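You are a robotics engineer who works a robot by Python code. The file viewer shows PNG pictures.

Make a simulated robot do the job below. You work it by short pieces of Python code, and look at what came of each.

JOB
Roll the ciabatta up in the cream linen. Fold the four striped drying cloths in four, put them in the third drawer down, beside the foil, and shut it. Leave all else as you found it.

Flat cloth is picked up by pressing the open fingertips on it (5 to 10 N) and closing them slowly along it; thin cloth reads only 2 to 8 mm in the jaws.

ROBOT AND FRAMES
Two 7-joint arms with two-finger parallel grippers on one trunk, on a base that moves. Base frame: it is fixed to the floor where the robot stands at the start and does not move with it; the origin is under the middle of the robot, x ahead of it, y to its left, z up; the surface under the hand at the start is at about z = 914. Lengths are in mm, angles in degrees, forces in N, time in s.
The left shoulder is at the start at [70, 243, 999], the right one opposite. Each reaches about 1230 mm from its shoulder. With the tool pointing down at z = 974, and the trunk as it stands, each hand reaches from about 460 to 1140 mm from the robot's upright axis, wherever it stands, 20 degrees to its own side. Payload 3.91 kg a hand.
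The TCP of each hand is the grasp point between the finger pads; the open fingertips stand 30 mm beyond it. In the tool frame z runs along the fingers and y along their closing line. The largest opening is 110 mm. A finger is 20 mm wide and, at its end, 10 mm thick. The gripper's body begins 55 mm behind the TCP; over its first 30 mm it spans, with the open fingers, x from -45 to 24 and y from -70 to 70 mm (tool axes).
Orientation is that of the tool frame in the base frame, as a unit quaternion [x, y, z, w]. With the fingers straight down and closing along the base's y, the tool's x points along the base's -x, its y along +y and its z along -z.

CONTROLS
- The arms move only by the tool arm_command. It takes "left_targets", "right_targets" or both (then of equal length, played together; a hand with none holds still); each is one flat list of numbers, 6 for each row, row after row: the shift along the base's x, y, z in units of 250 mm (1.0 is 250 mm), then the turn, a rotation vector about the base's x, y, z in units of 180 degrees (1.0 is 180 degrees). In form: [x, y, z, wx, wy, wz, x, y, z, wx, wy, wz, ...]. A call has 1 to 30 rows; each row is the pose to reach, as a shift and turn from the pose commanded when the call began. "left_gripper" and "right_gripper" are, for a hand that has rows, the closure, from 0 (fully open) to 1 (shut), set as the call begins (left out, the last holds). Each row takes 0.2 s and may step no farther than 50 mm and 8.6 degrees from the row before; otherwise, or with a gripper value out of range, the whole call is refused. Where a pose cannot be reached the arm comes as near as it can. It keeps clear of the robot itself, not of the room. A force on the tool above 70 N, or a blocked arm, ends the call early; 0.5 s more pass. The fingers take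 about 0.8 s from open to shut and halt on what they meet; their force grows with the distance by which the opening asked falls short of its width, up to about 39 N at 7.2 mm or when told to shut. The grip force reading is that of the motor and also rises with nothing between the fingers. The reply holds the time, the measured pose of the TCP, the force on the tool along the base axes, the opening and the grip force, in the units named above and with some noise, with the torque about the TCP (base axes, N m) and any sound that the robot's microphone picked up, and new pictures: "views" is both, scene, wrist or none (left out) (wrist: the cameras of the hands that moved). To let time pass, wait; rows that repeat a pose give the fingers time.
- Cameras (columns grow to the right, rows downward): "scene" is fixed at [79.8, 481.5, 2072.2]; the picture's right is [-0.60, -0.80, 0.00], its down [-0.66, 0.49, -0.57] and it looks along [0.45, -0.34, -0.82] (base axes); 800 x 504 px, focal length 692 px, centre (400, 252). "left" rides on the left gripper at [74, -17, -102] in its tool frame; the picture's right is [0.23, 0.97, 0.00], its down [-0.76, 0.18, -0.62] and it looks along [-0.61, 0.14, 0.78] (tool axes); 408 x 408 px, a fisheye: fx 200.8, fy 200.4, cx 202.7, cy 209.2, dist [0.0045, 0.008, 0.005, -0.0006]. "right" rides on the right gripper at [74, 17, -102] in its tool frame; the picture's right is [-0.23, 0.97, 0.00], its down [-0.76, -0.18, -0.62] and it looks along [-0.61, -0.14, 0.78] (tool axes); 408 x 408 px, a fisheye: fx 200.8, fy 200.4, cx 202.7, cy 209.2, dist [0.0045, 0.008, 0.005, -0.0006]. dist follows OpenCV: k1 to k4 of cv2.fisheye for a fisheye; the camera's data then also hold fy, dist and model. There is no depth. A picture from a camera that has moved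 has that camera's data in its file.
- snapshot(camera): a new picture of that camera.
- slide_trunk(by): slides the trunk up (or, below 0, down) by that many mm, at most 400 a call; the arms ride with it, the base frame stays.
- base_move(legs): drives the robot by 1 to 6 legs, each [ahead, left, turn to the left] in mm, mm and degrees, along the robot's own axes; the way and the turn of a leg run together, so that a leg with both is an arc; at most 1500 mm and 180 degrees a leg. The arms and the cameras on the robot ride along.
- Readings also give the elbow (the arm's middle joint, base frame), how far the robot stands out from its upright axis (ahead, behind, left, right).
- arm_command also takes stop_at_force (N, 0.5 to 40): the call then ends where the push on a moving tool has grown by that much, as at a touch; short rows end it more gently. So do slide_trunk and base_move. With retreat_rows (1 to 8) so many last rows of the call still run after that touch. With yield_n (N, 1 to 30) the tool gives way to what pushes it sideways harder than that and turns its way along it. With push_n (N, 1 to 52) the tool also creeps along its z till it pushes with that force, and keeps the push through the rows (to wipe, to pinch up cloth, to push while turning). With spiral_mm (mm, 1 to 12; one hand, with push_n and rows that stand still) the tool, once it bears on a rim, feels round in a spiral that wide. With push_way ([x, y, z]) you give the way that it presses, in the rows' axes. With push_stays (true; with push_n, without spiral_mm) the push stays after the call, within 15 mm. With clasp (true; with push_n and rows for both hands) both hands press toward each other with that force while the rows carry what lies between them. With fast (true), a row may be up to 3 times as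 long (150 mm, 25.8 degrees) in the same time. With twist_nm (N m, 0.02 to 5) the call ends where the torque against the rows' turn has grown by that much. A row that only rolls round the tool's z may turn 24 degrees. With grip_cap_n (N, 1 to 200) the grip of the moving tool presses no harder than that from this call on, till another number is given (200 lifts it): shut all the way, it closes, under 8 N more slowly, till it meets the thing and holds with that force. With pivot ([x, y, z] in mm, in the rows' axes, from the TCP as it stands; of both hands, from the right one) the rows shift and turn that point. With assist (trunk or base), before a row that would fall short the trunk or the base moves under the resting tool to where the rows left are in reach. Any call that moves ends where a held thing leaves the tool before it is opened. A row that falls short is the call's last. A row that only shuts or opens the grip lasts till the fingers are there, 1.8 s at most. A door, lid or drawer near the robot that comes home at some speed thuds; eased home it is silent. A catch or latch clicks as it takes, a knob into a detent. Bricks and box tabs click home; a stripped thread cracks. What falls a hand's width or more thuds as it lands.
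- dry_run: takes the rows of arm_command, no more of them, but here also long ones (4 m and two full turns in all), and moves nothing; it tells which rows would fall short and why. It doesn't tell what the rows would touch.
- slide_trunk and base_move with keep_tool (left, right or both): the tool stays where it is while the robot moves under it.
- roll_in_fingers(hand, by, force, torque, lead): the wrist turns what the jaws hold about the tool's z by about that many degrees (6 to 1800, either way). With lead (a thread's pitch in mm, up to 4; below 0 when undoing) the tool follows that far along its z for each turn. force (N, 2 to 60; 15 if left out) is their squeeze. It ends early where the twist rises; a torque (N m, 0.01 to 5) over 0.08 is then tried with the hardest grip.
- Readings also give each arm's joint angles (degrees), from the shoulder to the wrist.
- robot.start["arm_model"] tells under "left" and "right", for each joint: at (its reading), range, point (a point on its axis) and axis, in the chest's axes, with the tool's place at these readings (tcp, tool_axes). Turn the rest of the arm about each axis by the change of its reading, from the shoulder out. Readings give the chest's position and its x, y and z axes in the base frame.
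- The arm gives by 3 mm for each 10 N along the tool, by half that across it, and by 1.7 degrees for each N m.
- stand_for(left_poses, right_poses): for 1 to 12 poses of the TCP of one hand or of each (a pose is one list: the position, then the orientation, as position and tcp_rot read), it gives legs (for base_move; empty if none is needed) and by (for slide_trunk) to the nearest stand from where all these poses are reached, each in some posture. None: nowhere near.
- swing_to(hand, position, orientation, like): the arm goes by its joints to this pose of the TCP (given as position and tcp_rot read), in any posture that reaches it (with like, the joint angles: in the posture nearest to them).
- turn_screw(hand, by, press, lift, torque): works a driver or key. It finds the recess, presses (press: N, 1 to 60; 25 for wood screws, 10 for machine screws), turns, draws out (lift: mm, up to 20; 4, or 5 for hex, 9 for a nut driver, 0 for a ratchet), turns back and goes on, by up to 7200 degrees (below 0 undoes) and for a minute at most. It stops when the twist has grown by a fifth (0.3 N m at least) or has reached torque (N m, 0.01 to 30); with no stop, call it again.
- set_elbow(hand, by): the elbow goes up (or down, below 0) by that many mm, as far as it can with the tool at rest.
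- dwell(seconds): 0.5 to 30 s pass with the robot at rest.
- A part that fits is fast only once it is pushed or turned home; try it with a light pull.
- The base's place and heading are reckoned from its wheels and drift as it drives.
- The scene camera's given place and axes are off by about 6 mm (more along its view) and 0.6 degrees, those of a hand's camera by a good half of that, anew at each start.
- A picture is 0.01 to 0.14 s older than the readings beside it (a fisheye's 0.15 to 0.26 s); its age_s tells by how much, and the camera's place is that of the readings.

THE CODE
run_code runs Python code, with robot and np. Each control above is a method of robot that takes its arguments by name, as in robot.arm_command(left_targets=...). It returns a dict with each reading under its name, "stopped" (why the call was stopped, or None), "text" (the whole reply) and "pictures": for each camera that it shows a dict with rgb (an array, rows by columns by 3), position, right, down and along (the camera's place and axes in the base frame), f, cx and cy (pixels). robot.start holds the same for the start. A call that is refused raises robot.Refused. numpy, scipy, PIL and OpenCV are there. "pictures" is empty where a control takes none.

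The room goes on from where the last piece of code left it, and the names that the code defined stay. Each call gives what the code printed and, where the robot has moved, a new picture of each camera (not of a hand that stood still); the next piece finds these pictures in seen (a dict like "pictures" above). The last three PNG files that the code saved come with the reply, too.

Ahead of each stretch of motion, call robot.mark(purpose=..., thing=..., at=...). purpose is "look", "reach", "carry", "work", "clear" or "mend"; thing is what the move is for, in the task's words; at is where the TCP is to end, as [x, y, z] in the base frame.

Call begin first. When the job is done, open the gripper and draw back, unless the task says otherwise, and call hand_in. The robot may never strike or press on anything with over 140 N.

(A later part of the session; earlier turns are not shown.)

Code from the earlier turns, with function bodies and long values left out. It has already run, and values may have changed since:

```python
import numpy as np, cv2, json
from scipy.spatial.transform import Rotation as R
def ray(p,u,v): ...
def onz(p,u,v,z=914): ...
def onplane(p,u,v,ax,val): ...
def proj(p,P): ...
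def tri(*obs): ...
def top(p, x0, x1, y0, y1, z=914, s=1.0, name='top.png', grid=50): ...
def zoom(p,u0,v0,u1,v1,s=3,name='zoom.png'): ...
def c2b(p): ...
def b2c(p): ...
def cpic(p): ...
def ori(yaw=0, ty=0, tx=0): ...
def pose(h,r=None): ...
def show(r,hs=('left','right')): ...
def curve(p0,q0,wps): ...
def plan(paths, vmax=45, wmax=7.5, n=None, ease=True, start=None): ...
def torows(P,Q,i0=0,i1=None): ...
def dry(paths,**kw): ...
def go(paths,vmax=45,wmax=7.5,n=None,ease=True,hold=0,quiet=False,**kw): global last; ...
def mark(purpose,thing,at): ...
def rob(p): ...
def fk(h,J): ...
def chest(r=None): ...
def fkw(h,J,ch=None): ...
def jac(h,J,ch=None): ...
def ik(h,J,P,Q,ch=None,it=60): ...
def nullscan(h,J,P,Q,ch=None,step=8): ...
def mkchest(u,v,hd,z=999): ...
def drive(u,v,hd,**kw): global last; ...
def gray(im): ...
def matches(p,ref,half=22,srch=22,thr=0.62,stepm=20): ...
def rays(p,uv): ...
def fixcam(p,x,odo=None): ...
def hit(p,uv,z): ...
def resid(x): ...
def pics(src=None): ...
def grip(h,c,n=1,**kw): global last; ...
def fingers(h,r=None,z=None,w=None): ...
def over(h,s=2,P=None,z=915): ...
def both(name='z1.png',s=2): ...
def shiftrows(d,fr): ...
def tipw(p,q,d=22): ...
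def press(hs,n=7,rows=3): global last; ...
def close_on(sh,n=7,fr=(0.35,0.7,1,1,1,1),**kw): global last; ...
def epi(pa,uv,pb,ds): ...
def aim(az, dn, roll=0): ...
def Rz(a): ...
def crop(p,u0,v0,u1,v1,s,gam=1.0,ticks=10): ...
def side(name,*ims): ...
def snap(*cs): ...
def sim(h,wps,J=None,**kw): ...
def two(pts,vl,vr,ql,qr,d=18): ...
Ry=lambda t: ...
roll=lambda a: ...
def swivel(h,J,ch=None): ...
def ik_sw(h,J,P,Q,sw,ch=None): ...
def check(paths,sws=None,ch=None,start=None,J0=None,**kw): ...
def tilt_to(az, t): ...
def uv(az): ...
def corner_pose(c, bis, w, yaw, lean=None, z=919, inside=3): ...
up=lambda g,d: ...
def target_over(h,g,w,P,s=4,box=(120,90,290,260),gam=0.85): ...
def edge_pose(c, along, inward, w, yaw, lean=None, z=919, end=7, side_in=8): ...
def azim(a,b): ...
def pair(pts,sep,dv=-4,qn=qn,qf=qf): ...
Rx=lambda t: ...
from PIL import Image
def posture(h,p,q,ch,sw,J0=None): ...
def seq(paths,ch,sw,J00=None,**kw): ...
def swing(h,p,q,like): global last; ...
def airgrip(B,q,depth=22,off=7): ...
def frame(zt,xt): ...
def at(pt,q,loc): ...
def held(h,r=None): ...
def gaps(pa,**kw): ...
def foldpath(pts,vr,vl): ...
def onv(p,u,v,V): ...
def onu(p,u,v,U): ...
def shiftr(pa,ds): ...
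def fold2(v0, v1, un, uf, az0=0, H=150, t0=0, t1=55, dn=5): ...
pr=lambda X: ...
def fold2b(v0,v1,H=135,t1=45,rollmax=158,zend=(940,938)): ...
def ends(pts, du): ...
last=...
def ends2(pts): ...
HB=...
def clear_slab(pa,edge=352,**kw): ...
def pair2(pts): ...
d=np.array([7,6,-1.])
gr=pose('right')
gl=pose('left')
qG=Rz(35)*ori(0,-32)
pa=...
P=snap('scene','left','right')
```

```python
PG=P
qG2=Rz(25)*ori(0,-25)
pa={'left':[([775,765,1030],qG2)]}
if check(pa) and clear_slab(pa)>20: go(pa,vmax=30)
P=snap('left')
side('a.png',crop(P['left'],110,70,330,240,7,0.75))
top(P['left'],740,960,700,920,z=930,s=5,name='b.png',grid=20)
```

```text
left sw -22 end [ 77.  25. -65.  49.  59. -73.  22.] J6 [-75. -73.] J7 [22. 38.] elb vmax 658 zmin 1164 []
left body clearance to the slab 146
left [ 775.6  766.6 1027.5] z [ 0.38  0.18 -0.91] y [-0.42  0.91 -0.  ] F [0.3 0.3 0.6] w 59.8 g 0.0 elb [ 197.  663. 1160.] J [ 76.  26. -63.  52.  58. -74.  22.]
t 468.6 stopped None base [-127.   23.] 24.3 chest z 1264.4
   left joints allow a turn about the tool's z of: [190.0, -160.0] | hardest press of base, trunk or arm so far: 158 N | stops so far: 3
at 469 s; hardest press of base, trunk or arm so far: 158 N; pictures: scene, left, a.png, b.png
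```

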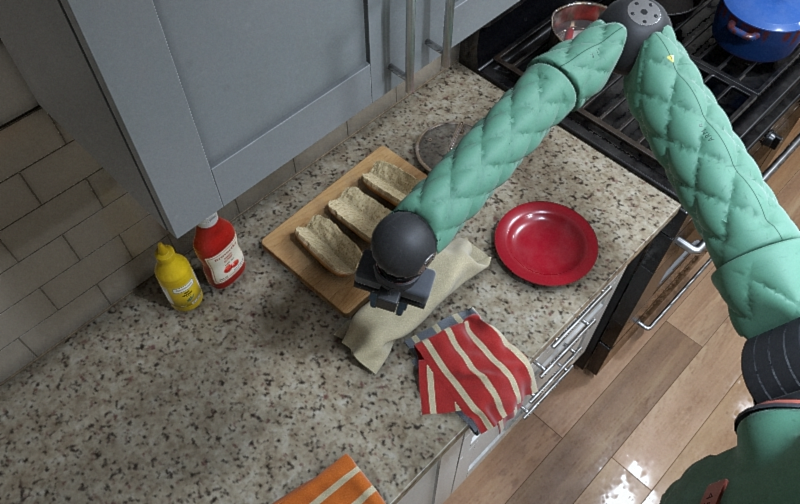

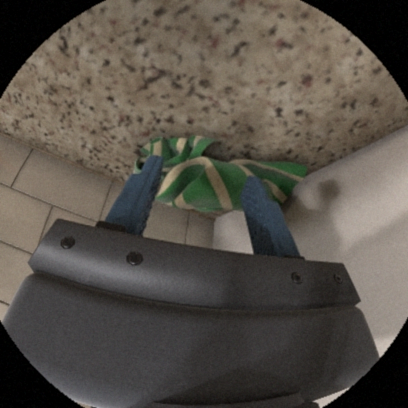

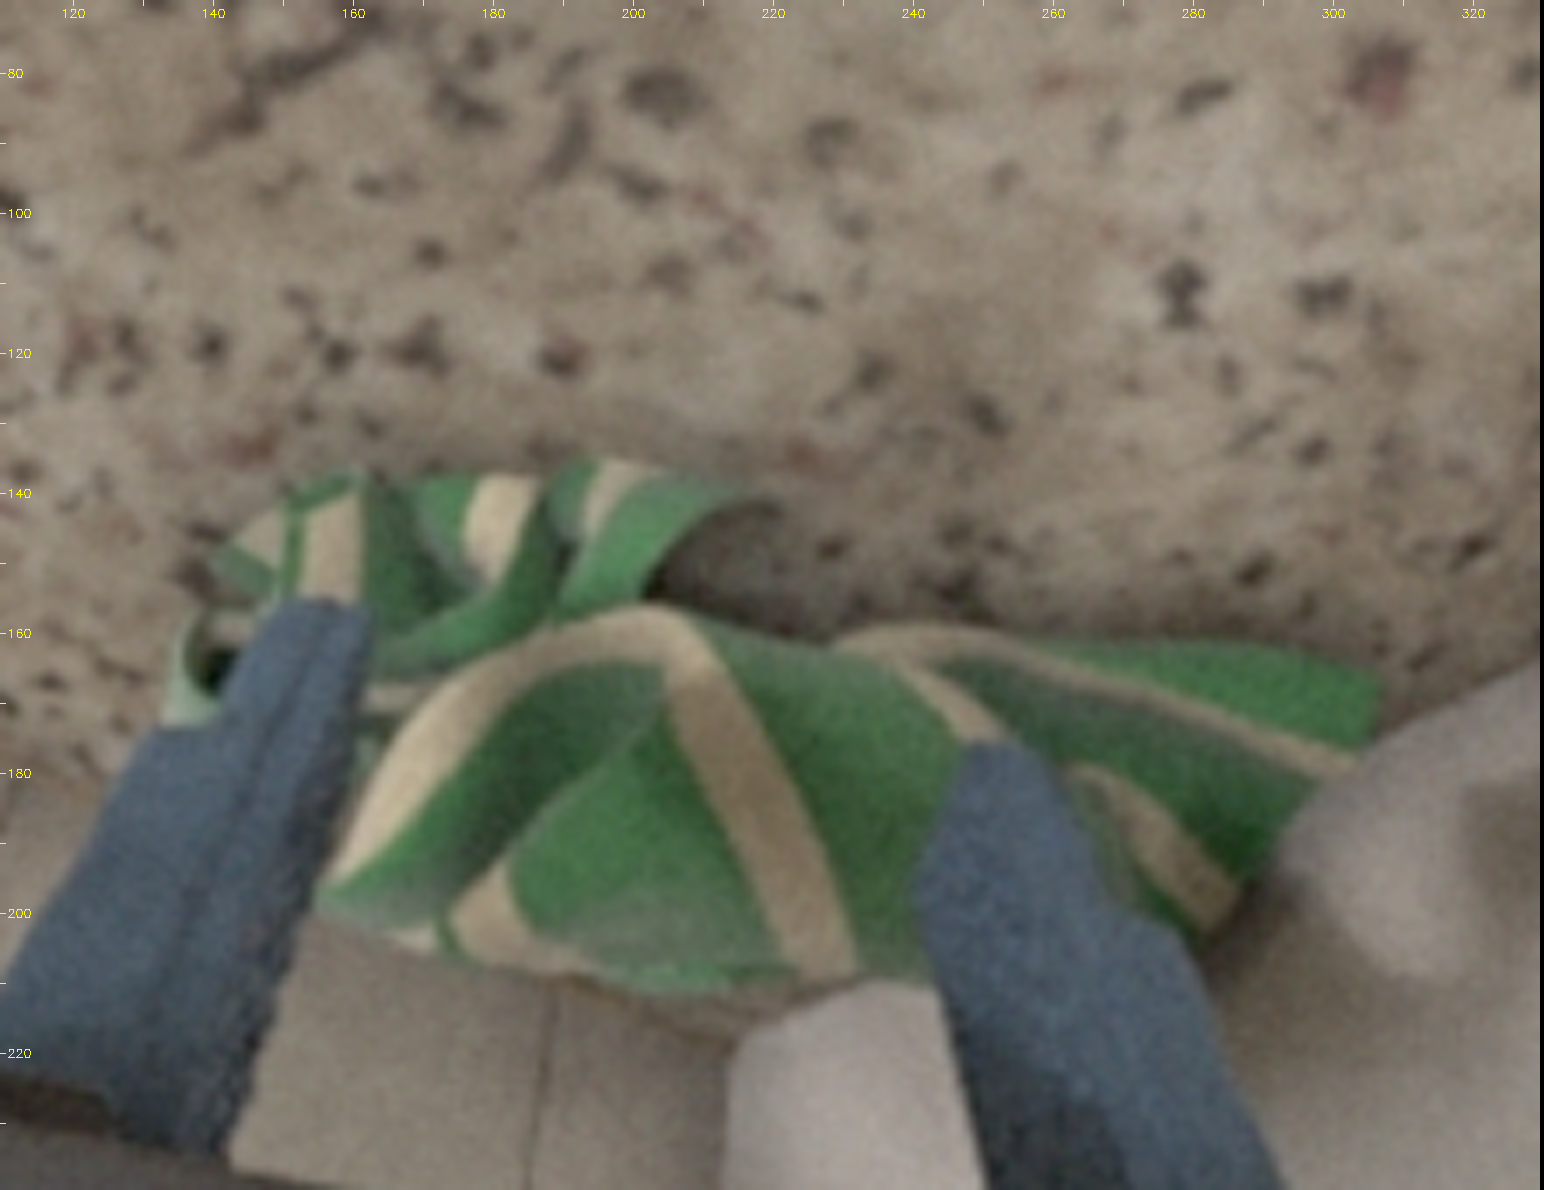

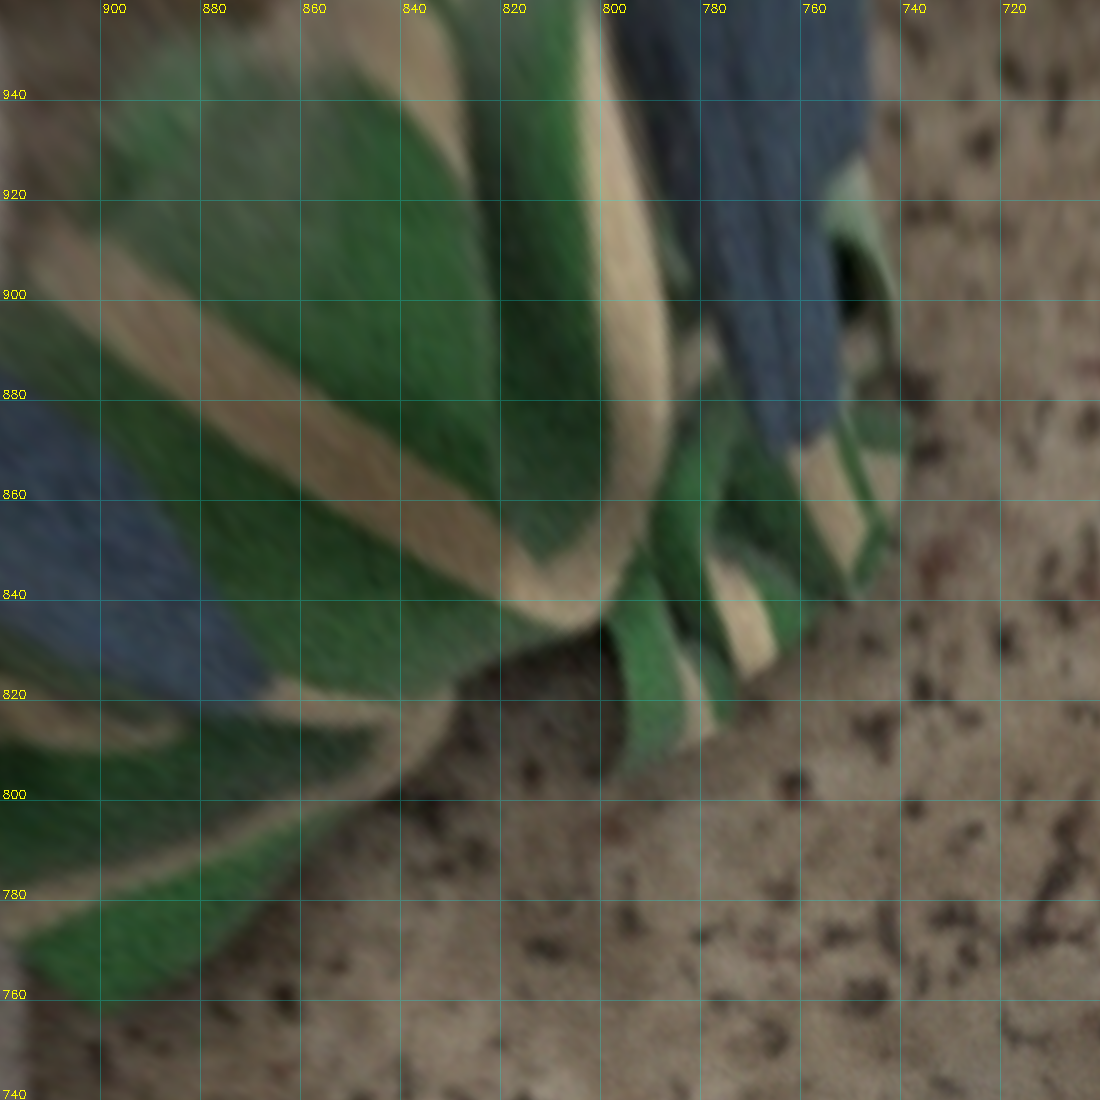

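```python
for a,b in [((217,140),(261,99)),((198,135.5),(246,93)),((182,138),(233,91.5)),((161,138),(215,90)),((203,157),(250,109)),((307,168),(321,134))]:
    print(tri((P['left'],*a),(PG['left'],*b)))
g=edge_pose((812,800),-52,38,44,30,lean=(205,22),z=921,end=-2,side_in=8)
print(g[0],g[1].apply([0,0,1]),g[1].apply([0,1,0]))
side('a.png',target_over('left',g,44,P,s=8,box=(140,110,260,200)))
pa={'left':[up(g,35),g]}; check(pa); clear_slab(pa); print((g[0]+g[1].apply(HB))[:,1].max())
```

```text
(array([812. , 802.2, 919.9]), [0.5, 0.5])
(array([826.3, 785.6, 913.2]), [0.3, 0.3])
(array([839. , 772.1, 916. ]), [0.9, 0.9])
(array([857.1, 754. , 915.2]), [0.5, 0.5])
(array([827.6, 796.6, 938.7]), [0.8, 0.8])
(array([755.9, 896.5, 935.5]), [0.3, 0.3])
[823.63318012 786.29298379 951.80096445] [ 0.33950887  0.15831559 -0.92718385] [-0.49424826  0.86870749 -0.03264912]
left sw -24 end [ 82.   2.  64.   4. -61. -61.  -0.] J6 [-73. -61.] J7 [-0. 21.] elb vmax 656 zmin 1158 ['J4', 'far']
left body clearance to the slab 73
859.5156155687623
at 469 s; hardest press of base, trunk or arm so far: 158 N; pictures: a.png
```

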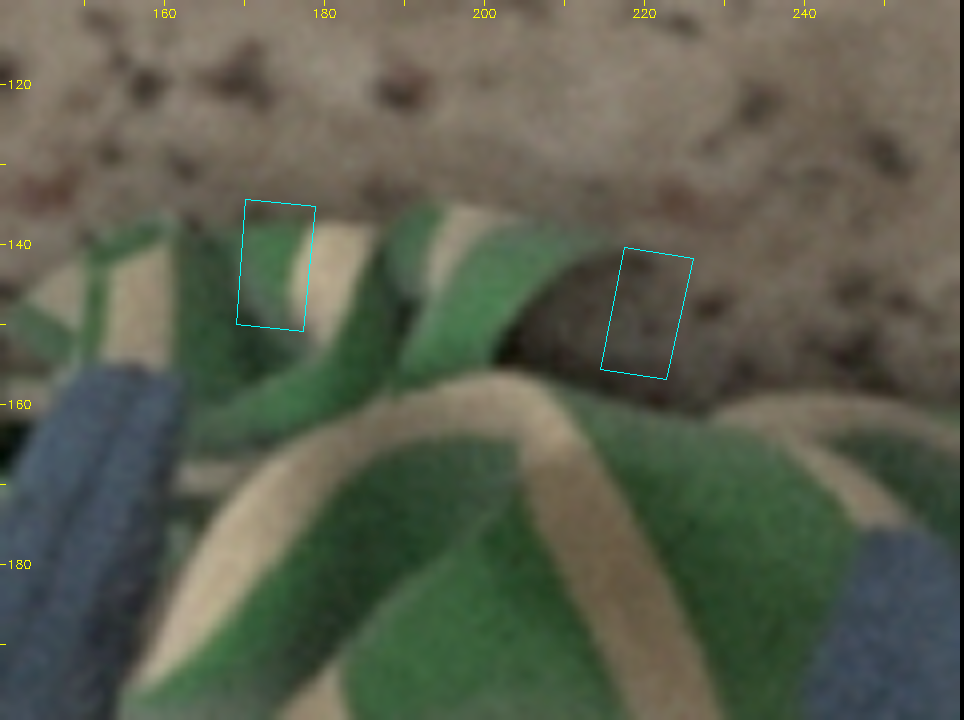

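```python
q=Rz(40)*ori(0,-38); g=tipw([834,793,924],q,30)
side('a.png',target_over('left',g,46,P,s=8,box=(140,110,260,200)))
pa={'left':[up(g,35),g]}; ok=check(pa) and clear_slab(pa)>12; print((g[0]+g[1].apply(HB))[:,1].max()); dry(pa)
if ok:
    mark('reach','green striped cloth corner',g[0])
    go(pa,vmax=25,left_gripper=1-46/110,quiet=True)
    press(['left'],5,3)
    close_on({'left':[0,0,0]},5)
```

```text
left sw -24 end [ 72.  19. -64.  40.  41. -58.  40.] J6 [-73. -58.] J7 [21. 42.] elb vmax 658 zmin 1120 []
left body clearance to the slab 35
835.7788074220886
dry 5 every row is in reach
left [819.7 780.  945. ] z [ 0.48  0.4  -0.79] y [-0.64  0.77 -0.  ] F [ 0.3 -0.6  3.3] w 45.7 g 0.9 elb [ 224.  624. 1125.] J [ 73.  21. -67.  44.  42. -58.  42.]
t 471.1 stopped None base [-127.   23.] 24.3 chest z 1264.7
   left joints allow a turn about the tool's z of: [220.0, -140.0] | hardest press of base, trunk or arm so far: 158 N | stops so far: 3
left [819.7 779.8 944.9] z [ 0.48  0.4  -0.79] y [-0.64  0.77  0.  ] F [ 0.3 -0.7  3.7] w 3.6 g 38.9 elb [ 224.  624. 1125.] J [ 73.  21. -67.  44.  42. -58.  42.]
t 473.6 stopped None base [-127.   23.] 24.3 chest z 1264.7
   left joints allow a turn about the tool's z of: [220.0, -140.0] | hardest press of base, trunk or arm so far: 158 N | stops so far: 3
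at 474 s; hardest press of base, trunk or arm so far: 158 N; pictures: scene, left, a.png
```

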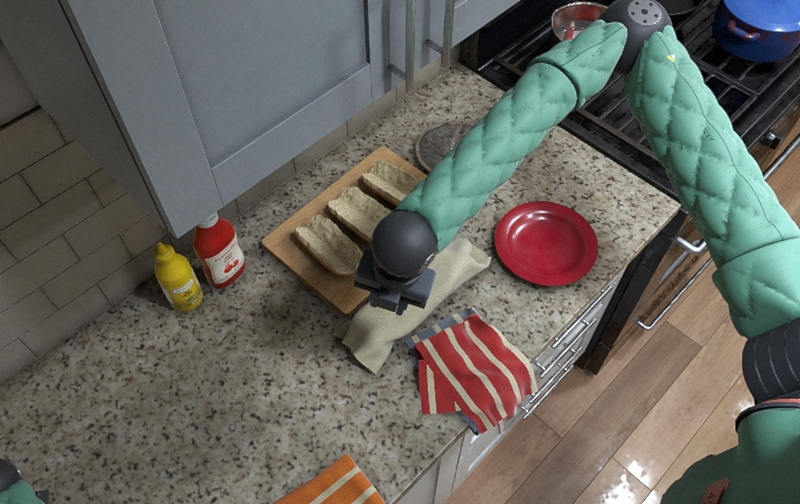

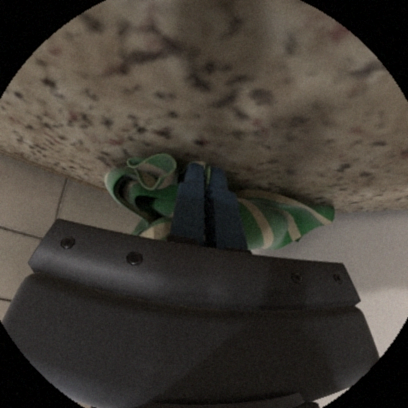

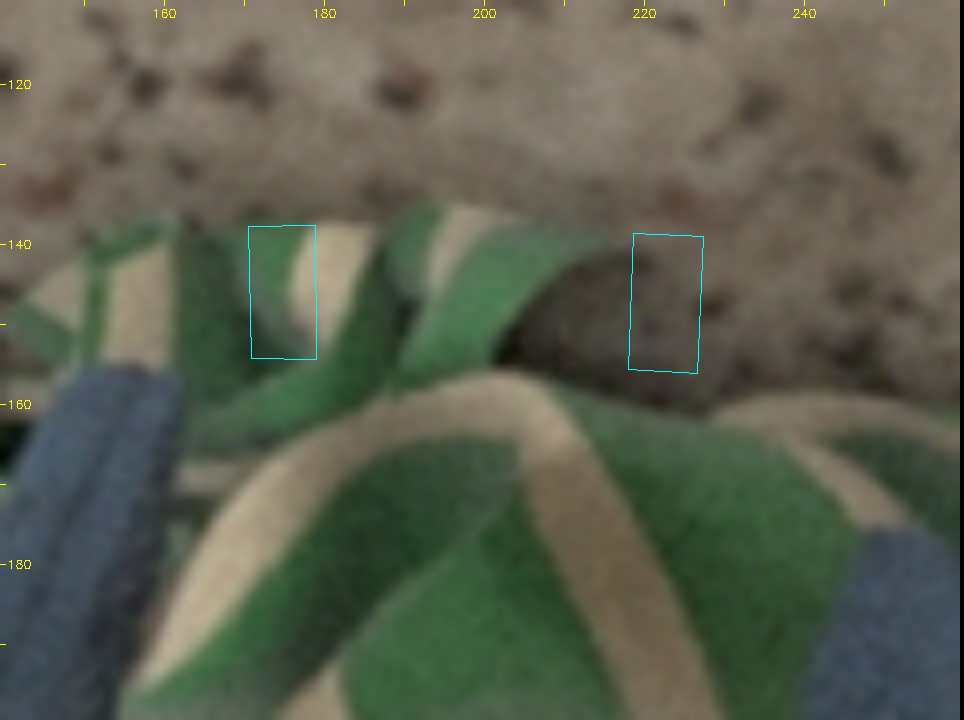

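```python
pa={'left':[([800,750,1080],Rz(35)*ori(0,-42)),([800,690,1300],Rz(25)*ori(0,-50)),([800,640,1470],Rz(15)*ori(0,-58))]}
if check(pa):
    mark('carry','green striped cloth',[800,640,1470])
    go(pa,vmax=40)
    if not last['stopped'] and last['left_width']>1:
        mark('carry','green striped cloth',[575,595,1470])
        drive(-352,-25,24.3)
P=snap('scene','left','right')
```

```text
left sw -21 end [ 97.  26. -65.  65.  57. -66.  28.] J6 [-69. -57.] J7 [28. 42.] elb vmax 680 zmin 1124 []
left [ 799.2  639.9 1468.5] z [ 0.82  0.22 -0.53] y [-0.26  0.96 -0.  ] F [ 1.3 -0.2  0.4] w 3.6 g 39.0 elb [ 206.  665. 1320.] J [ 94.  26. -58.  67.  52. -70.  27.]
t 477.8 stopped None base [-127.   23.] 24.3 chest z 1264.3
   left joints allow a turn about the tool's z of: [200.0, -190.0] | hardest press of base, trunk or arm so far: 158 N | stops so far: 3
left [ 570.5  590.9 1471.5] z [ 0.82  0.22 -0.53] y [-0.26  0.96 -0.  ] F [ 1.2 -0.4  0.7] w 3.6 g 39.2 elb [ -20.  615. 1321.] J [ 94.  26. -58.  67.  52. -70.  27.]
right [ 326.    54.7 1131.1] z [ 0.18 -0.   -0.98] y [-0.85 -0.51 -0.15] F [ 0.3 -0.  -0.3] w 31.8 g 0.0 elb [ 293. -446. 1381.] J [ 110.   52. -107.  126.   89.  -84.  -24.]
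t 480.4 stopped None base [-353.  -30.] 24.5 chest z 1264.4
   hardest press of base, trunk or arm so far: 158 N | stops so far: 3
at 483 s; hardest press of base, trunk or arm so far: 158 N; pictures: scene, right, left
```

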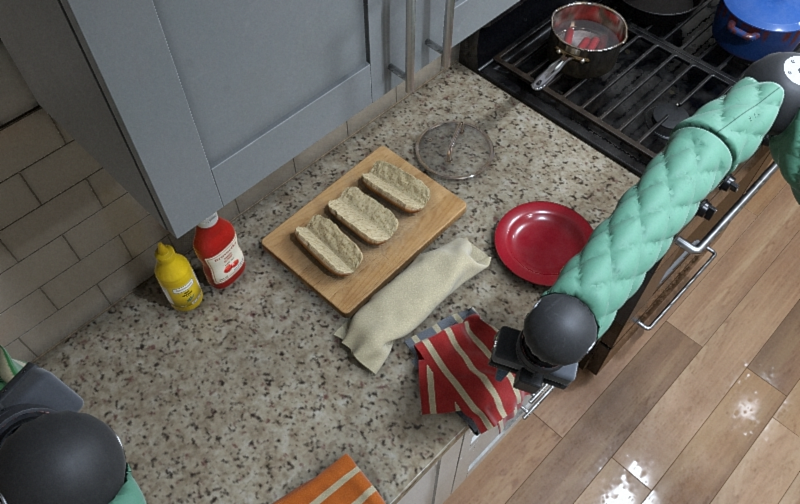

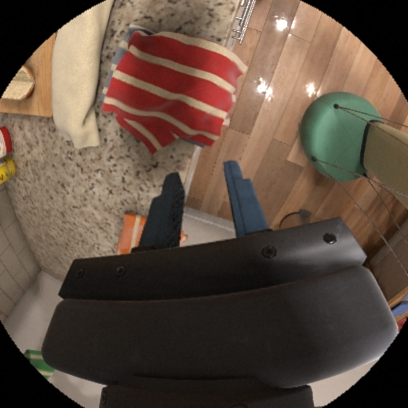

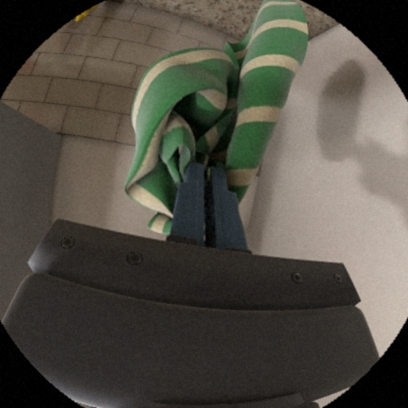

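```python
for az,dn in((10,30),(0,30),(0,40)):
    q=aim(az,dn,90)
    pa={'right':[([200,-100,1000],aim(20,60,90)),tipw([230,-230,760],q,30),tipw([360,-230,690],q,15),tipw([30,-230,690],q,15)]}
    print(az,dn); check(pa); check(pa,sws=(-10,25))
side('a.png',crop(P['scene'],490,250,660,450,6))
```

```text
10 30
right sw 11 end [-60.  29.  -8. 134. -59. -39.  -6.] J6 [-83. -39.] J7 [-24.  15.] elb vmax -442 zmin 994 ['J4']
right sw -10 end [-61.  11.   2. 134. -45. -23. -29.] J6 [-99. -23.] J7 [-29.  -6.] elb vmax -442 zmin 954 ['J4']
right sw 25 end [-56.  41. -17. 134. -61. -51.   4.] J6 [-83. -51.] J7 [-24.  28.] elb vmax -442 zmin 1007 ['J3', 'J4']
0 30
right sw 11 end [-43.  52. -35. 134. -58. -75.  13.] J6 [-83. -67.] J7 [-24.  20.] elb vmax -442 zmin 990 ['J4']
right sw -10 end [-54.  36. -18. 134. -60. -58.   3.] J6 [-99. -58.] J7 [-24.   5.] elb vmax -442 zmin 954 ['J4']
right sw 25 end [-27.  61. -56. 134. -55. -86.  21.] J6 [-90. -66.] J7 [-24.  33.] elb vmax -442 zmin 999 ['J3', 'J4']
0 40
right sw 11 end [-38.  58. -39. 138. -44. -77.  12.] J6 [-83. -64.] J7 [-24.  16.] elb vmax -442 zmin 1006 ['J4']
right sw -10 end [-52.  42. -19. 138. -45. -63.  -3.] J6 [-98. -61.] J7 [-24.  -1.] elb vmax -442 zmin 965 ['J4']
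right sw 25 end [-17.  66. -64. 138. -42. -87.  22.] J6 [-87. -66.] J7 [-24.  29.] elb vmax -442 zmin 1020 ['J3', 'J4']
at 483 s; hardest press of base, trunk or arm so far: 158 N; pictures: a.png
```

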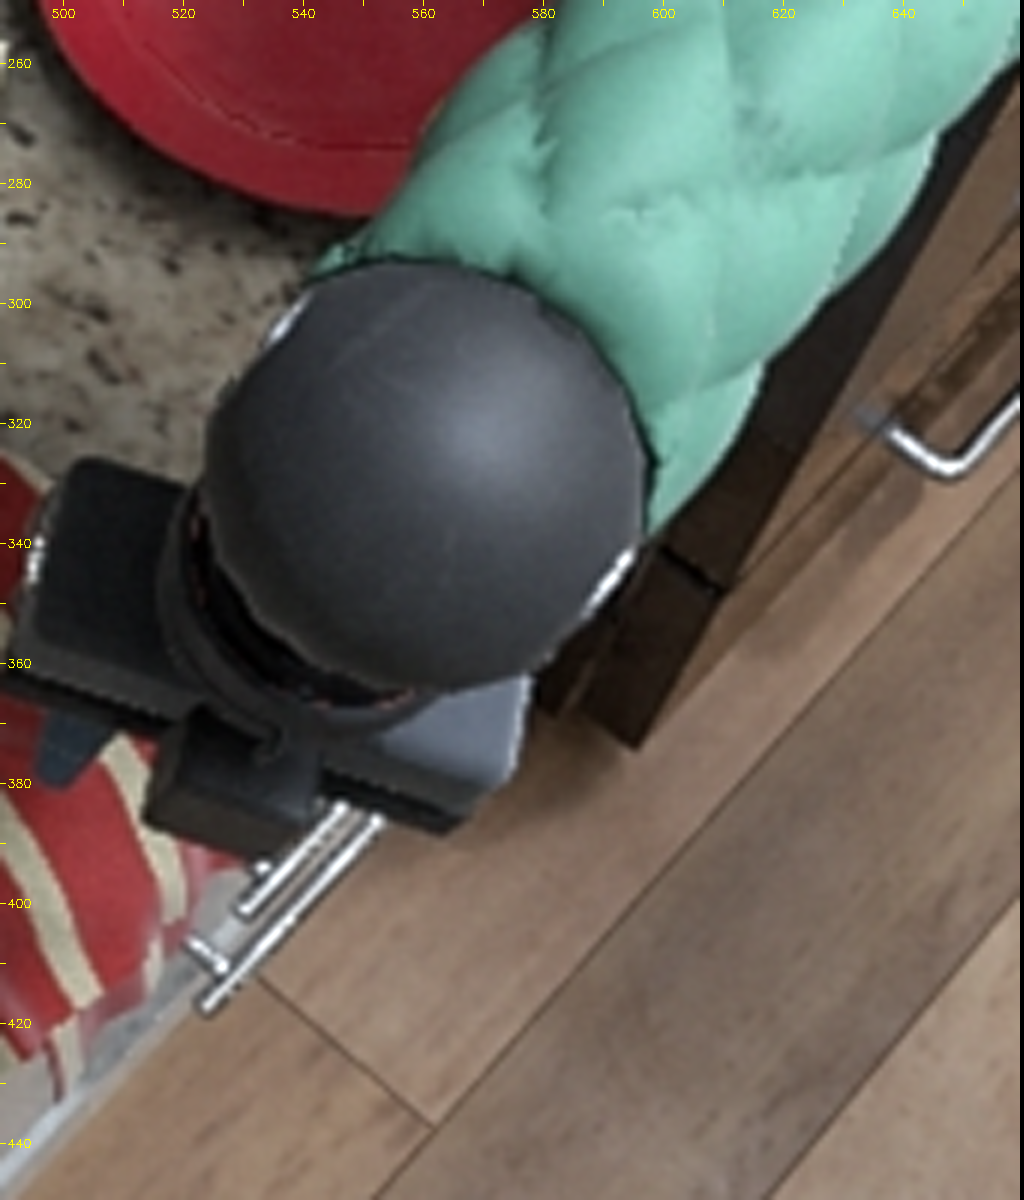

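```python
pa={'right':[([262,-90,1010],ori(100,-5,0)),([245,-200,850],aim(10,62,90)),tipw([235,-230,735],aim(5,28,90),30)]}
ok=check(pa); check(pa,sws=(-5,20)); c=clear_slab(pa)
if ok and c>10:
    mark('reach','third drawer handle',pa['right'][-1][0])
    go(pa,vmax=40)
P=snap('scene','right')
Image.fromarray(P['right']['rgb']).resize((1224,1224),Image.LANCZOS).save('b.png')
side('a.png',crop(P['scene'],490,250,660,450,6))
```

```text
right sw 11 end [-23.  69. -36. 133. -37. -70.  15.] J6 [-83. -68.] J7 [-24.  15.] elb vmax -442 zmin 1052 ['J4']
right sw -5 end [-36.  56. -17. 133. -37. -61.   2.] J6 [-94. -61.] J7 [-24.   2.] elb vmax -442 zmin 993 ['J4']
right sw 20 end [ -4.  74. -59. 133. -36. -75.  22.] J6 [-83. -64.] J7 [-24.  22.] elb vmax -442 zmin 1086 ['J3', 'J4']
right body clearance to the slab 54
at 484 s; hardest press of base, trunk or arm so far: 158 N; pictures: b.png, a.png
```

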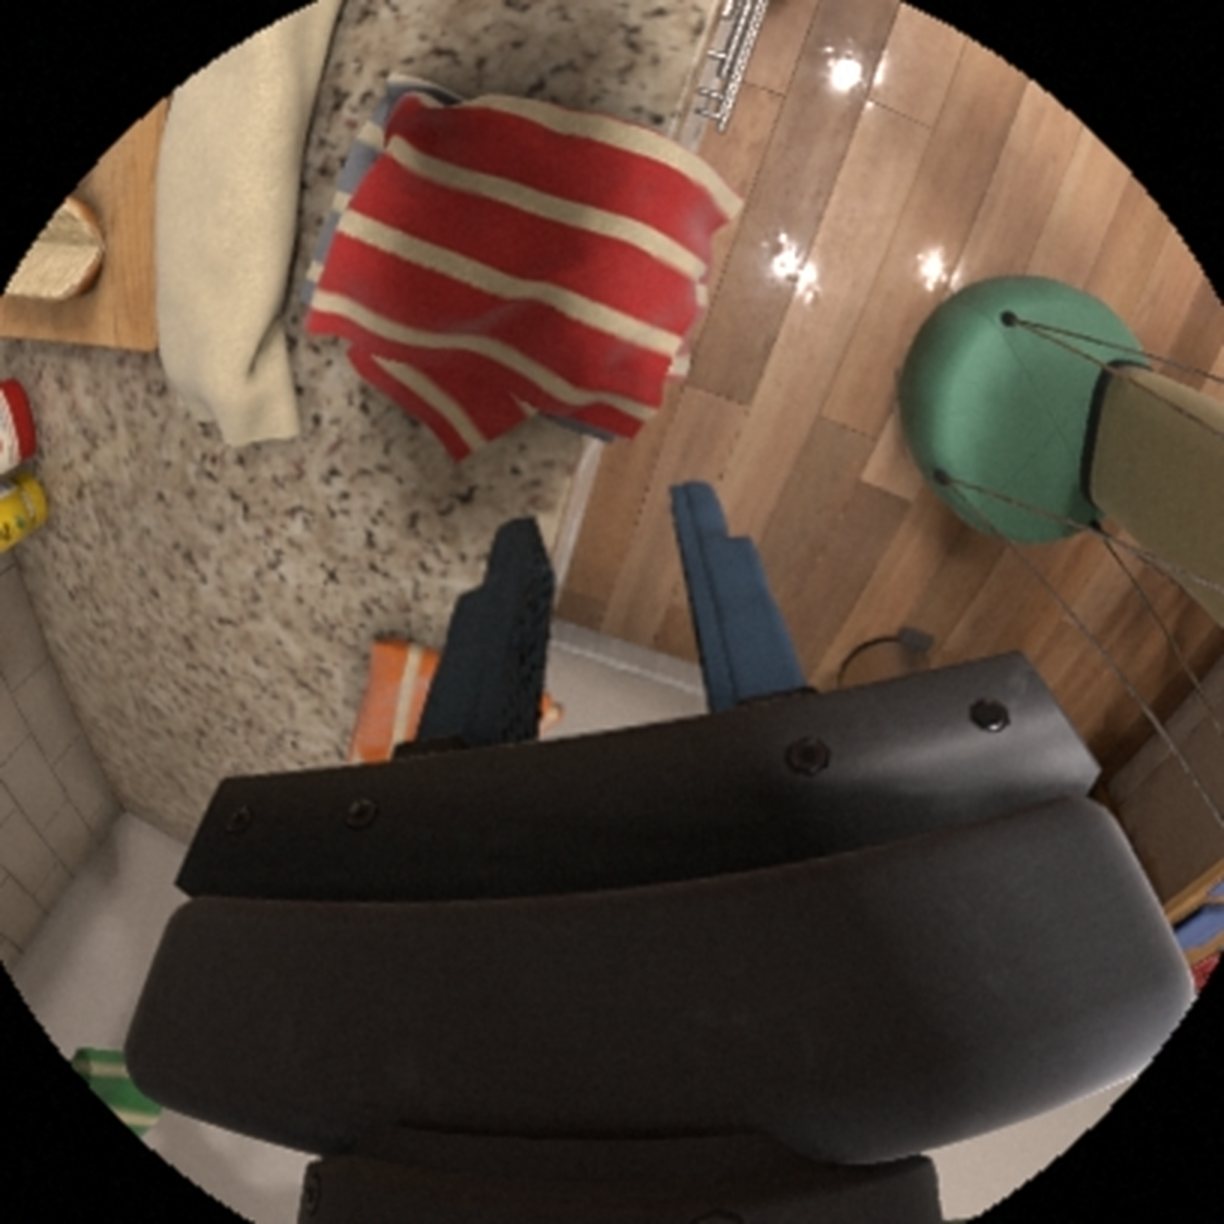

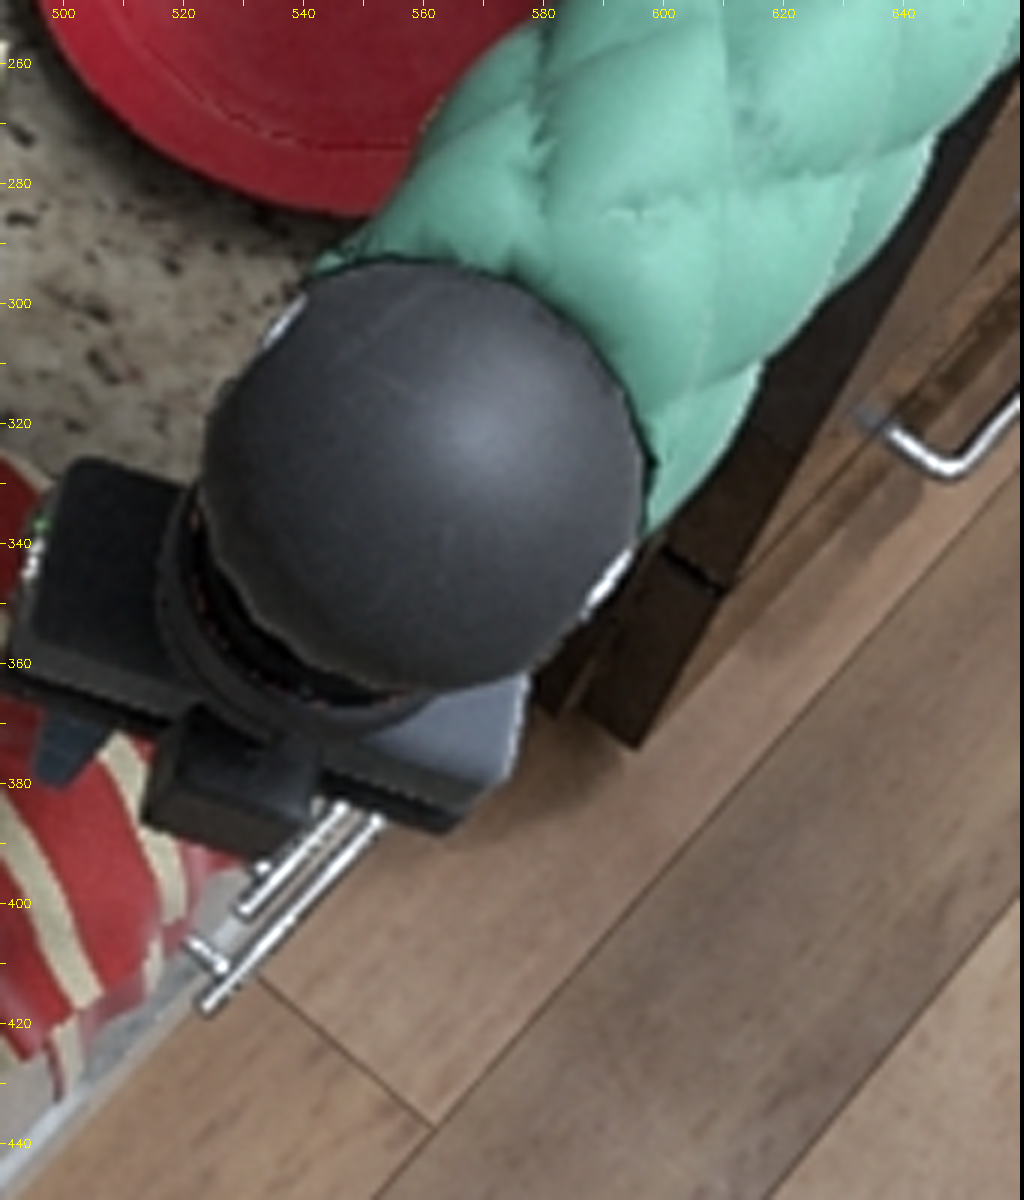

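```python
def trial(pa,stand,z,**kw):
    ch0=chest(); ch=mkchest(*stand,z); st={}; J0={}
    for h in pa:
        J0[h]=np.array(last[h+'_joint angles'],float); p,Rm,_,_=fkw(h,J0[h],ch); st[h]=(p,R.from_matrix(Rm))
    return check(pa,ch=ch,start=st,J0=J0,**kw)
q=aim(5,30,90)
pa={'right':[([262,-90,1010],ori(100,-5,0)),([245,-200,850],aim(10,62,90)),tipw([235,-230,735],q,30),tipw([360,-230,690],q,15),tipw([30,-230,690],q,15)]}
for stand,z in(((-353,-30,24.5),1400),((-353,-30,24.5),1470),((-353,-30,5),1264),((-420,-30,24.5),1350)):
    print(stand,z); trial(pa,stand,z,sws=(-10,11))
```

```text
(-353, -30, 24.5) 1400
right sw -10 end [-50.  25. -14. 117. -70. -39.   8.] J6 [-100.  -39.] J7 [-24.  11.] elb vmax -450 zmin 1037 []
right sw 11 end [-43.  41. -30. 117. -66. -56.  17.] J6 [-84. -56.] J7 [-24.  26.] elb vmax -450 zmin 1068 []
(-353, -30, 24.5) 1470
right sw -10 end [-46.  23. -16. 107. -77. -38.  16.] J6 [-100.  -38.] J7 [-24.  18.] elb vmax -450 zmin 1078 []
right sw 11 end [-38.  38. -33. 107. -70. -55.  23.] J6 [-84. -54.] J7 [-24.  31.] elb vmax -450 zmin 1106 []
(-353, -30, 5) 1264
right sw -10 end [  4.  60. -79. 133. -48. -74.  10.] J6 [-100.  -55.] J7 [-24.  10.] elb vmax -581 zmin 955 []
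right sw 11 end [  39.   57. -119.  133.  -44.  -88.   24.] J6 [-88. -61.] J7 [-24.  24.] elb vmax -573 zmin 1007 []
(-420, -30, 24.5) 1350
right sw -10 end [-43.  40. -21. 122. -57. -52.   7.] J6 [-99. -46.] J7 [-27.   7.] elb vmax -450 zmin 1007 []
right sw 11 end [-30.  55. -43. 122. -54. -68.  19.] J6 [-84. -54.] J7 [-24.  23.] elb vmax -450 zmin 1051 []
at 484 s; hardest press of base, trunk or arm so far: 158 N; pictures: none, as the robot has not moved
```

```python
mark('reach','third drawer handle',[210,-232,750])
last=robot.slide_trunk(by=150,keep_tool='both'); show(last)
pa={'right':[([262,-90,1010],ori(100,-5,0)),([245,-200,850],aim(10,62,90)),tipw([235,-230,735],aim(5,28,90),30)]}
ok=check(pa); c=clear_slab(pa)
if ok and c>10: go(pa,vmax=40)
P=snap('scene','right')
Image.fromarray(P['right']['rgb']).resize((1224,1224),Image.LANCZOS).save('b.png')
side('a.png',crop(P['scene'],490,250,660,450,6))
```

```text
left [ 572.7  591.5 1468.3] z [ 0.82  0.22 -0.53] y [-0.27  0.96 -0.  ] F [ 1.1 -0.7  0.6] w 3.6 g 39.0 elb [ -48.  642. 1382.] J [ 84.  30. -60.  76.  47. -64.  33.]
right [ 328.1   55.  1129.6] z [ 0.18 -0.   -0.98] y [-0.85 -0.51 -0.15] F [ 0.1  0.4 -0.2] w 31.8 g 0.1 elb [ 312. -429. 1466.] J [ 100.   51. -113.  125.   75.  -76.  -19.]
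t 486.9 stopped None base [-352.  -30.] 24.5 chest z 1416.9
   hardest press of base, trunk or arm so far: 158 N | stops so far: 3
right sw 13 end [-11.  61. -54. 115. -46. -67.  25.] J6 [-75. -61.] J7 [-20.  25.] elb vmax -423 zmin 1130 []
right body clearance to the slab 54
right [ 208.3 -232.3  749.8] z [ 0.88  0.08 -0.47] y [-0.47 -0.04 -0.88] F [0.3 0.1 0.1] w 31.8 g 0.1 elb [ 175. -565. 1205.] J [  46.   62. -124.  116.  -36.  -86.   46.]
t 491.1 stopped None base [-352.  -30.] 24.5 chest z 1414.7
   right joints allow a turn about the tool's z of: [140.0, -230.0] | hardest press of base, trunk or arm so far: 158 N | stops so far: 3
at 491 s; hardest press of base, trunk or arm so far: 158 N; pictures: scene, right, b.png, a.png
```

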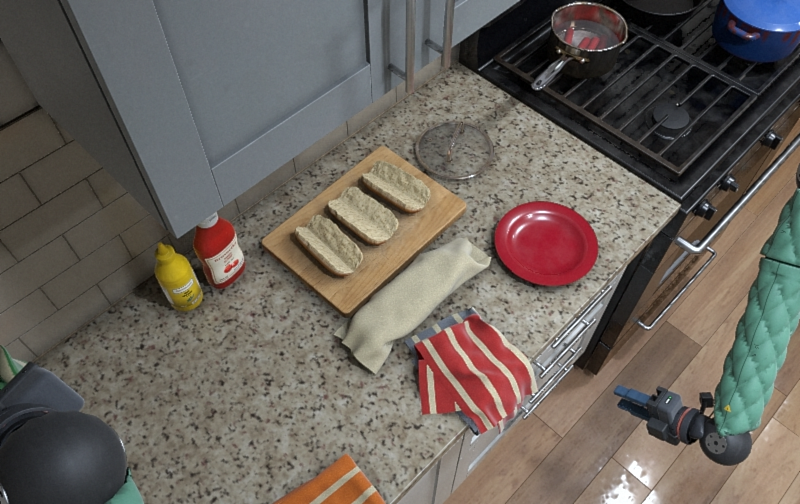

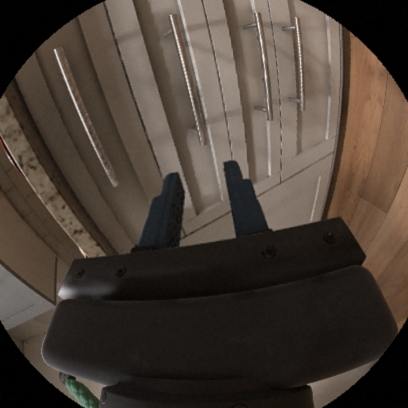

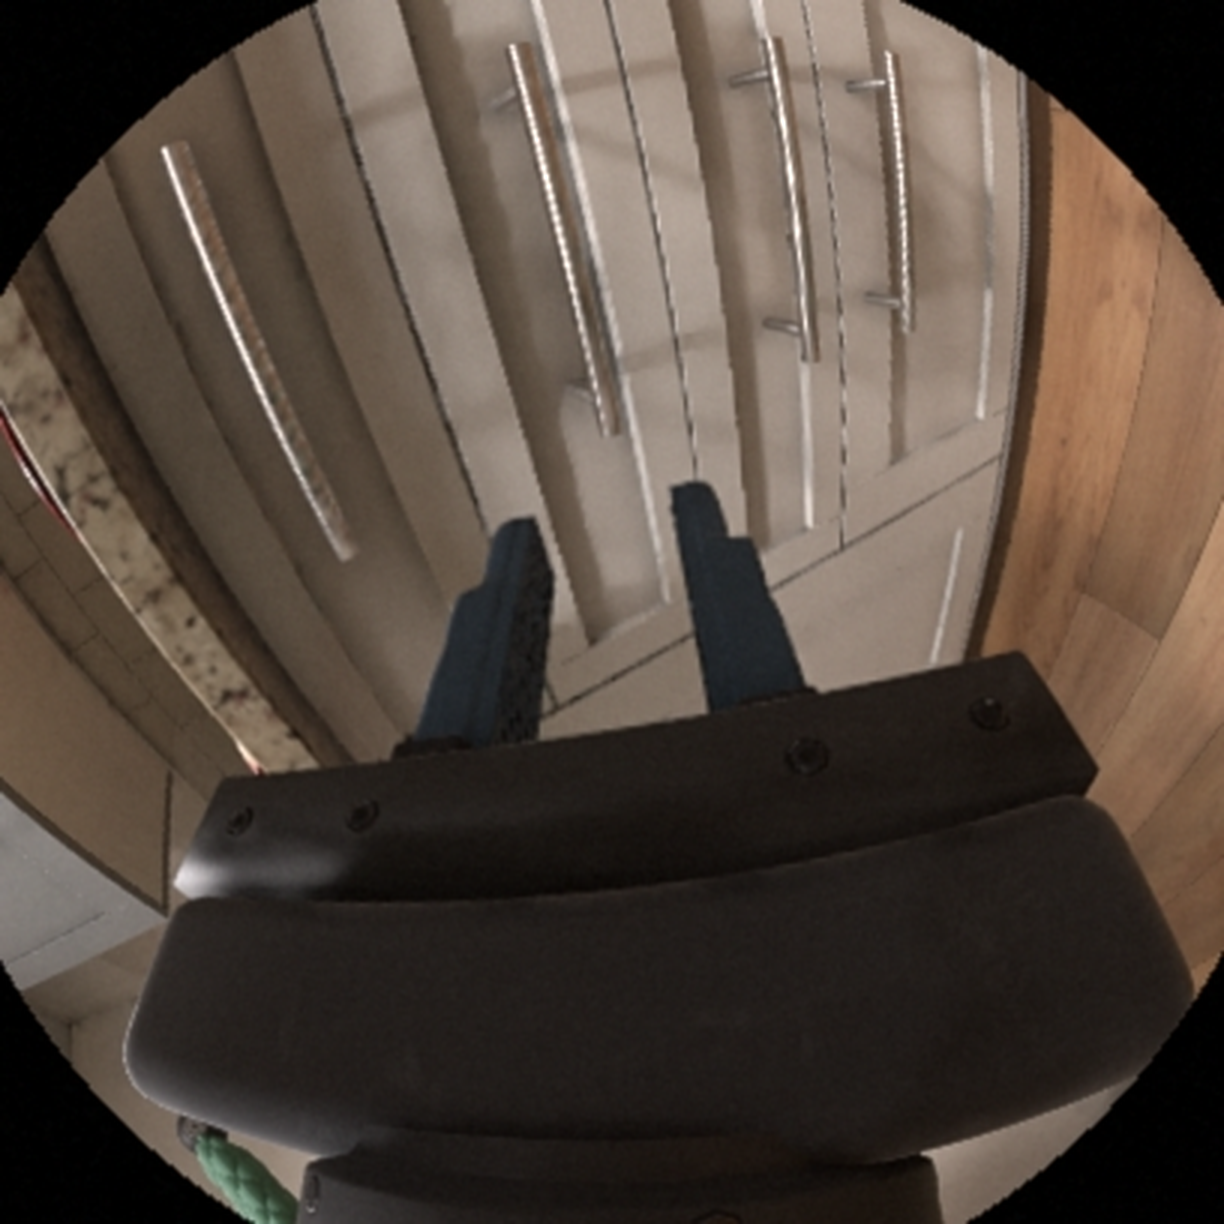

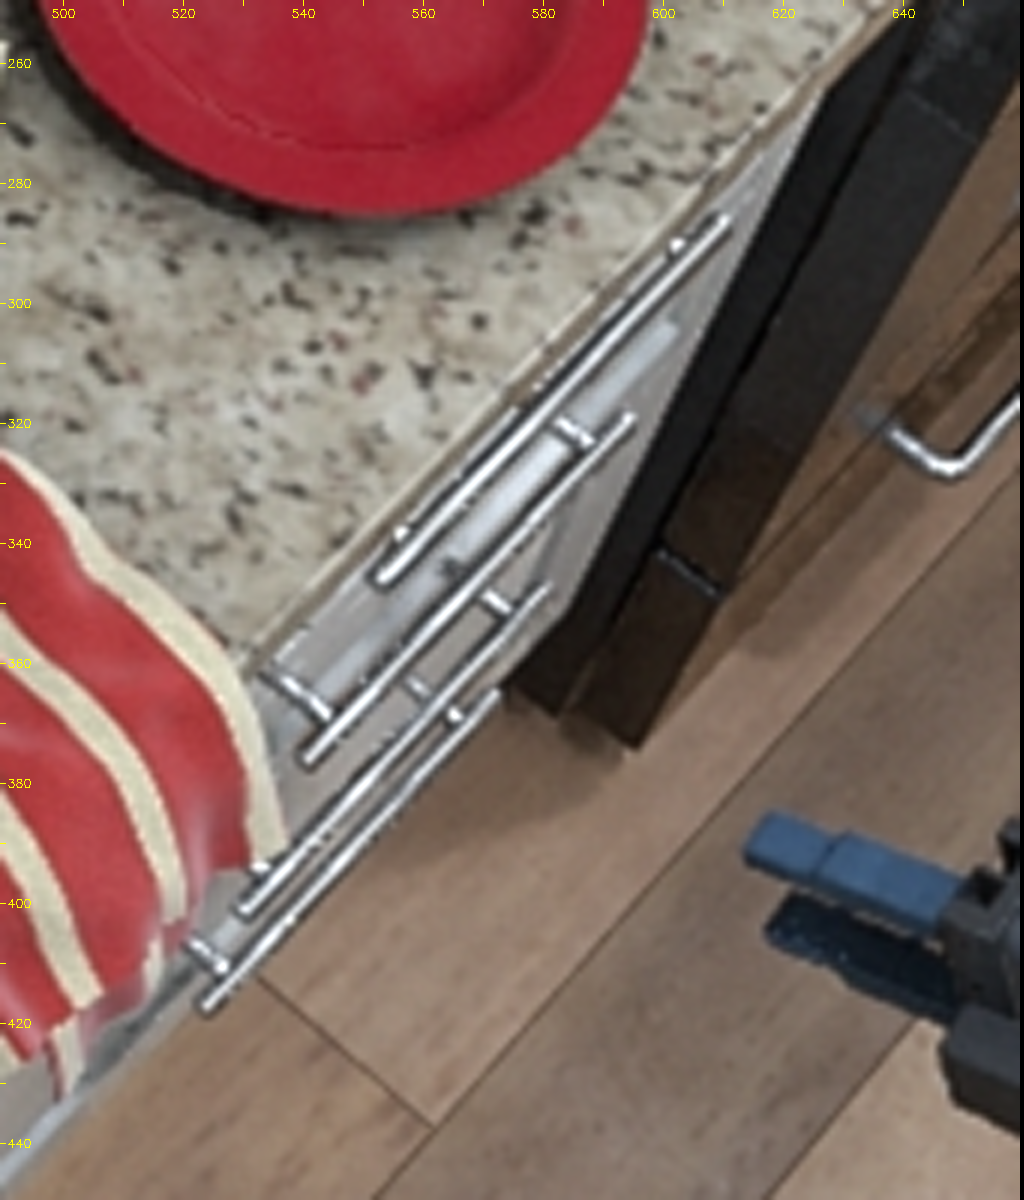

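```python
H=[(((553,346),(345,557)),((611,286),(176,146))),(((540.5,376.5),(611,433)),((595,319),(520,46))),(((530,401.5),(812,360)),((581,347),(773,39))),(((523.5,417.5),(909,331)),((572.5,365),(891,52)))]
for i,hh in enumerate(H):
    for s_,r_ in hh:
        print(i+1,tri((P['scene'],*s_),(P['right'],(r_[0]+0.5)/3-0.5,(r_[1]+0.5)/3-0.5)))
for px in [(553,707),(695,635),(843,549),(1000,458),(318,10),(608,5),(805,5)]:
    print(px,onu(P['right'],px[0]/3,px[1]/3,378).round())
```

```text
1 (array([ 375.5, -189.2,  810.6]), [3.7, 3.7])
1 (array([ 380.4, -387.3,  808.3]), [7.1, 7.1])
2 (array([ 374.7, -188.9,  665.7]), [2.5, 2.5])
2 (array([ 377.6, -385.4,  666.5]), [6.2, 6.2])
3 (array([ 374.5, -188.6,  522.9]), [2.8, 2.8])
3 (array([ 376.1, -383.3,  527.6]), [5.4, 5.4])
4 (array([ 373.8, -187.8,  422. ]), [2.7, 2.7])
4 (array([ 374.6, -382.7,  428.7]), [4.3, 4.3])
(553, 707) [378. -21. 742.]
(695, 635) [378. -15. 630.]
(843, 549) [378. -15. 480.]
(1000, 458) [378. -12. 225.]
(318, 10) [ 378. -414.  739.]
(608, 5) [ 378. -396.  617.]
(805, 5) [ 378. -402.  492.]
at 491 s; hardest press of base, trunk or arm so far: 158 N; pictures: none, as the robot has not moved
```

```python
PH=P
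qH=aim(0,28,90)
pa={'right':[tipw([305,-285,558],qH,30)]}
ok=check(pa); check({'right':pa['right']+[tipw([375,-287,523],qH,12),tipw([25,-287,523],qH,12)]},sws=(5,25))
if ok:
    mark('reach','third drawer handle',tipw([375,-287,523],qH,12)[0])
    go(pa,vmax=40,right_gripper=1-44/110)
P=snap('scene','right')
Image.fromarray(P['right']['rgb']).resize((1224,1224),Image.LANCZOS).save('b.png')
print([proj(P['right'],np.array(X))*3 for X in ([375,-188,523.],[375,-385,523.],[375,-188,666.])])
```

```text
right sw 45 end [  29.   53. -107.   86.  -37.  -72.   56.] J6 [-85. -72.] J7 [46. 56.] elb vmax -526 zmin 1099 []
right sw 5 end [ -42.    7.    1.   88. -116.  -25.   47.] J6 [-85. -25.] J7 [25. 47.] elb vmax -415 zmin 992 []
right sw 25 end [-41.  19. -14.  88. -96. -38.  40.] J6 [-85. -38.] J7 [37. 50.] elb vmax -504 zmin 1002 []
right [ 278.1 -284.9  571.2] z [ 0.89 -0.   -0.46] y [-0.46 -0.   -0.89] F [0.2 0.5 0.1] w 43.9 g 0.0 elb [ 173. -493. 1114.] J [  38.   50. -122.   87.  -32.  -77.   62.]
t 493.0 stopped None base [-352.  -30.] 24.5 chest z 1414.8
   right joints allow a turn about the tool's z of: [120.0, -240.0] | hardest press of base, trunk or arm so far: 158 N | stops so far: 3
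[array([649.2198957 , 631.32986569]), array([524.87281354, 163.12789916]), array([363.31688103, 781.80795219])]
at 494 s; hardest press of base, trunk or arm so far: 158 N; pictures: scene, right, b.png
```

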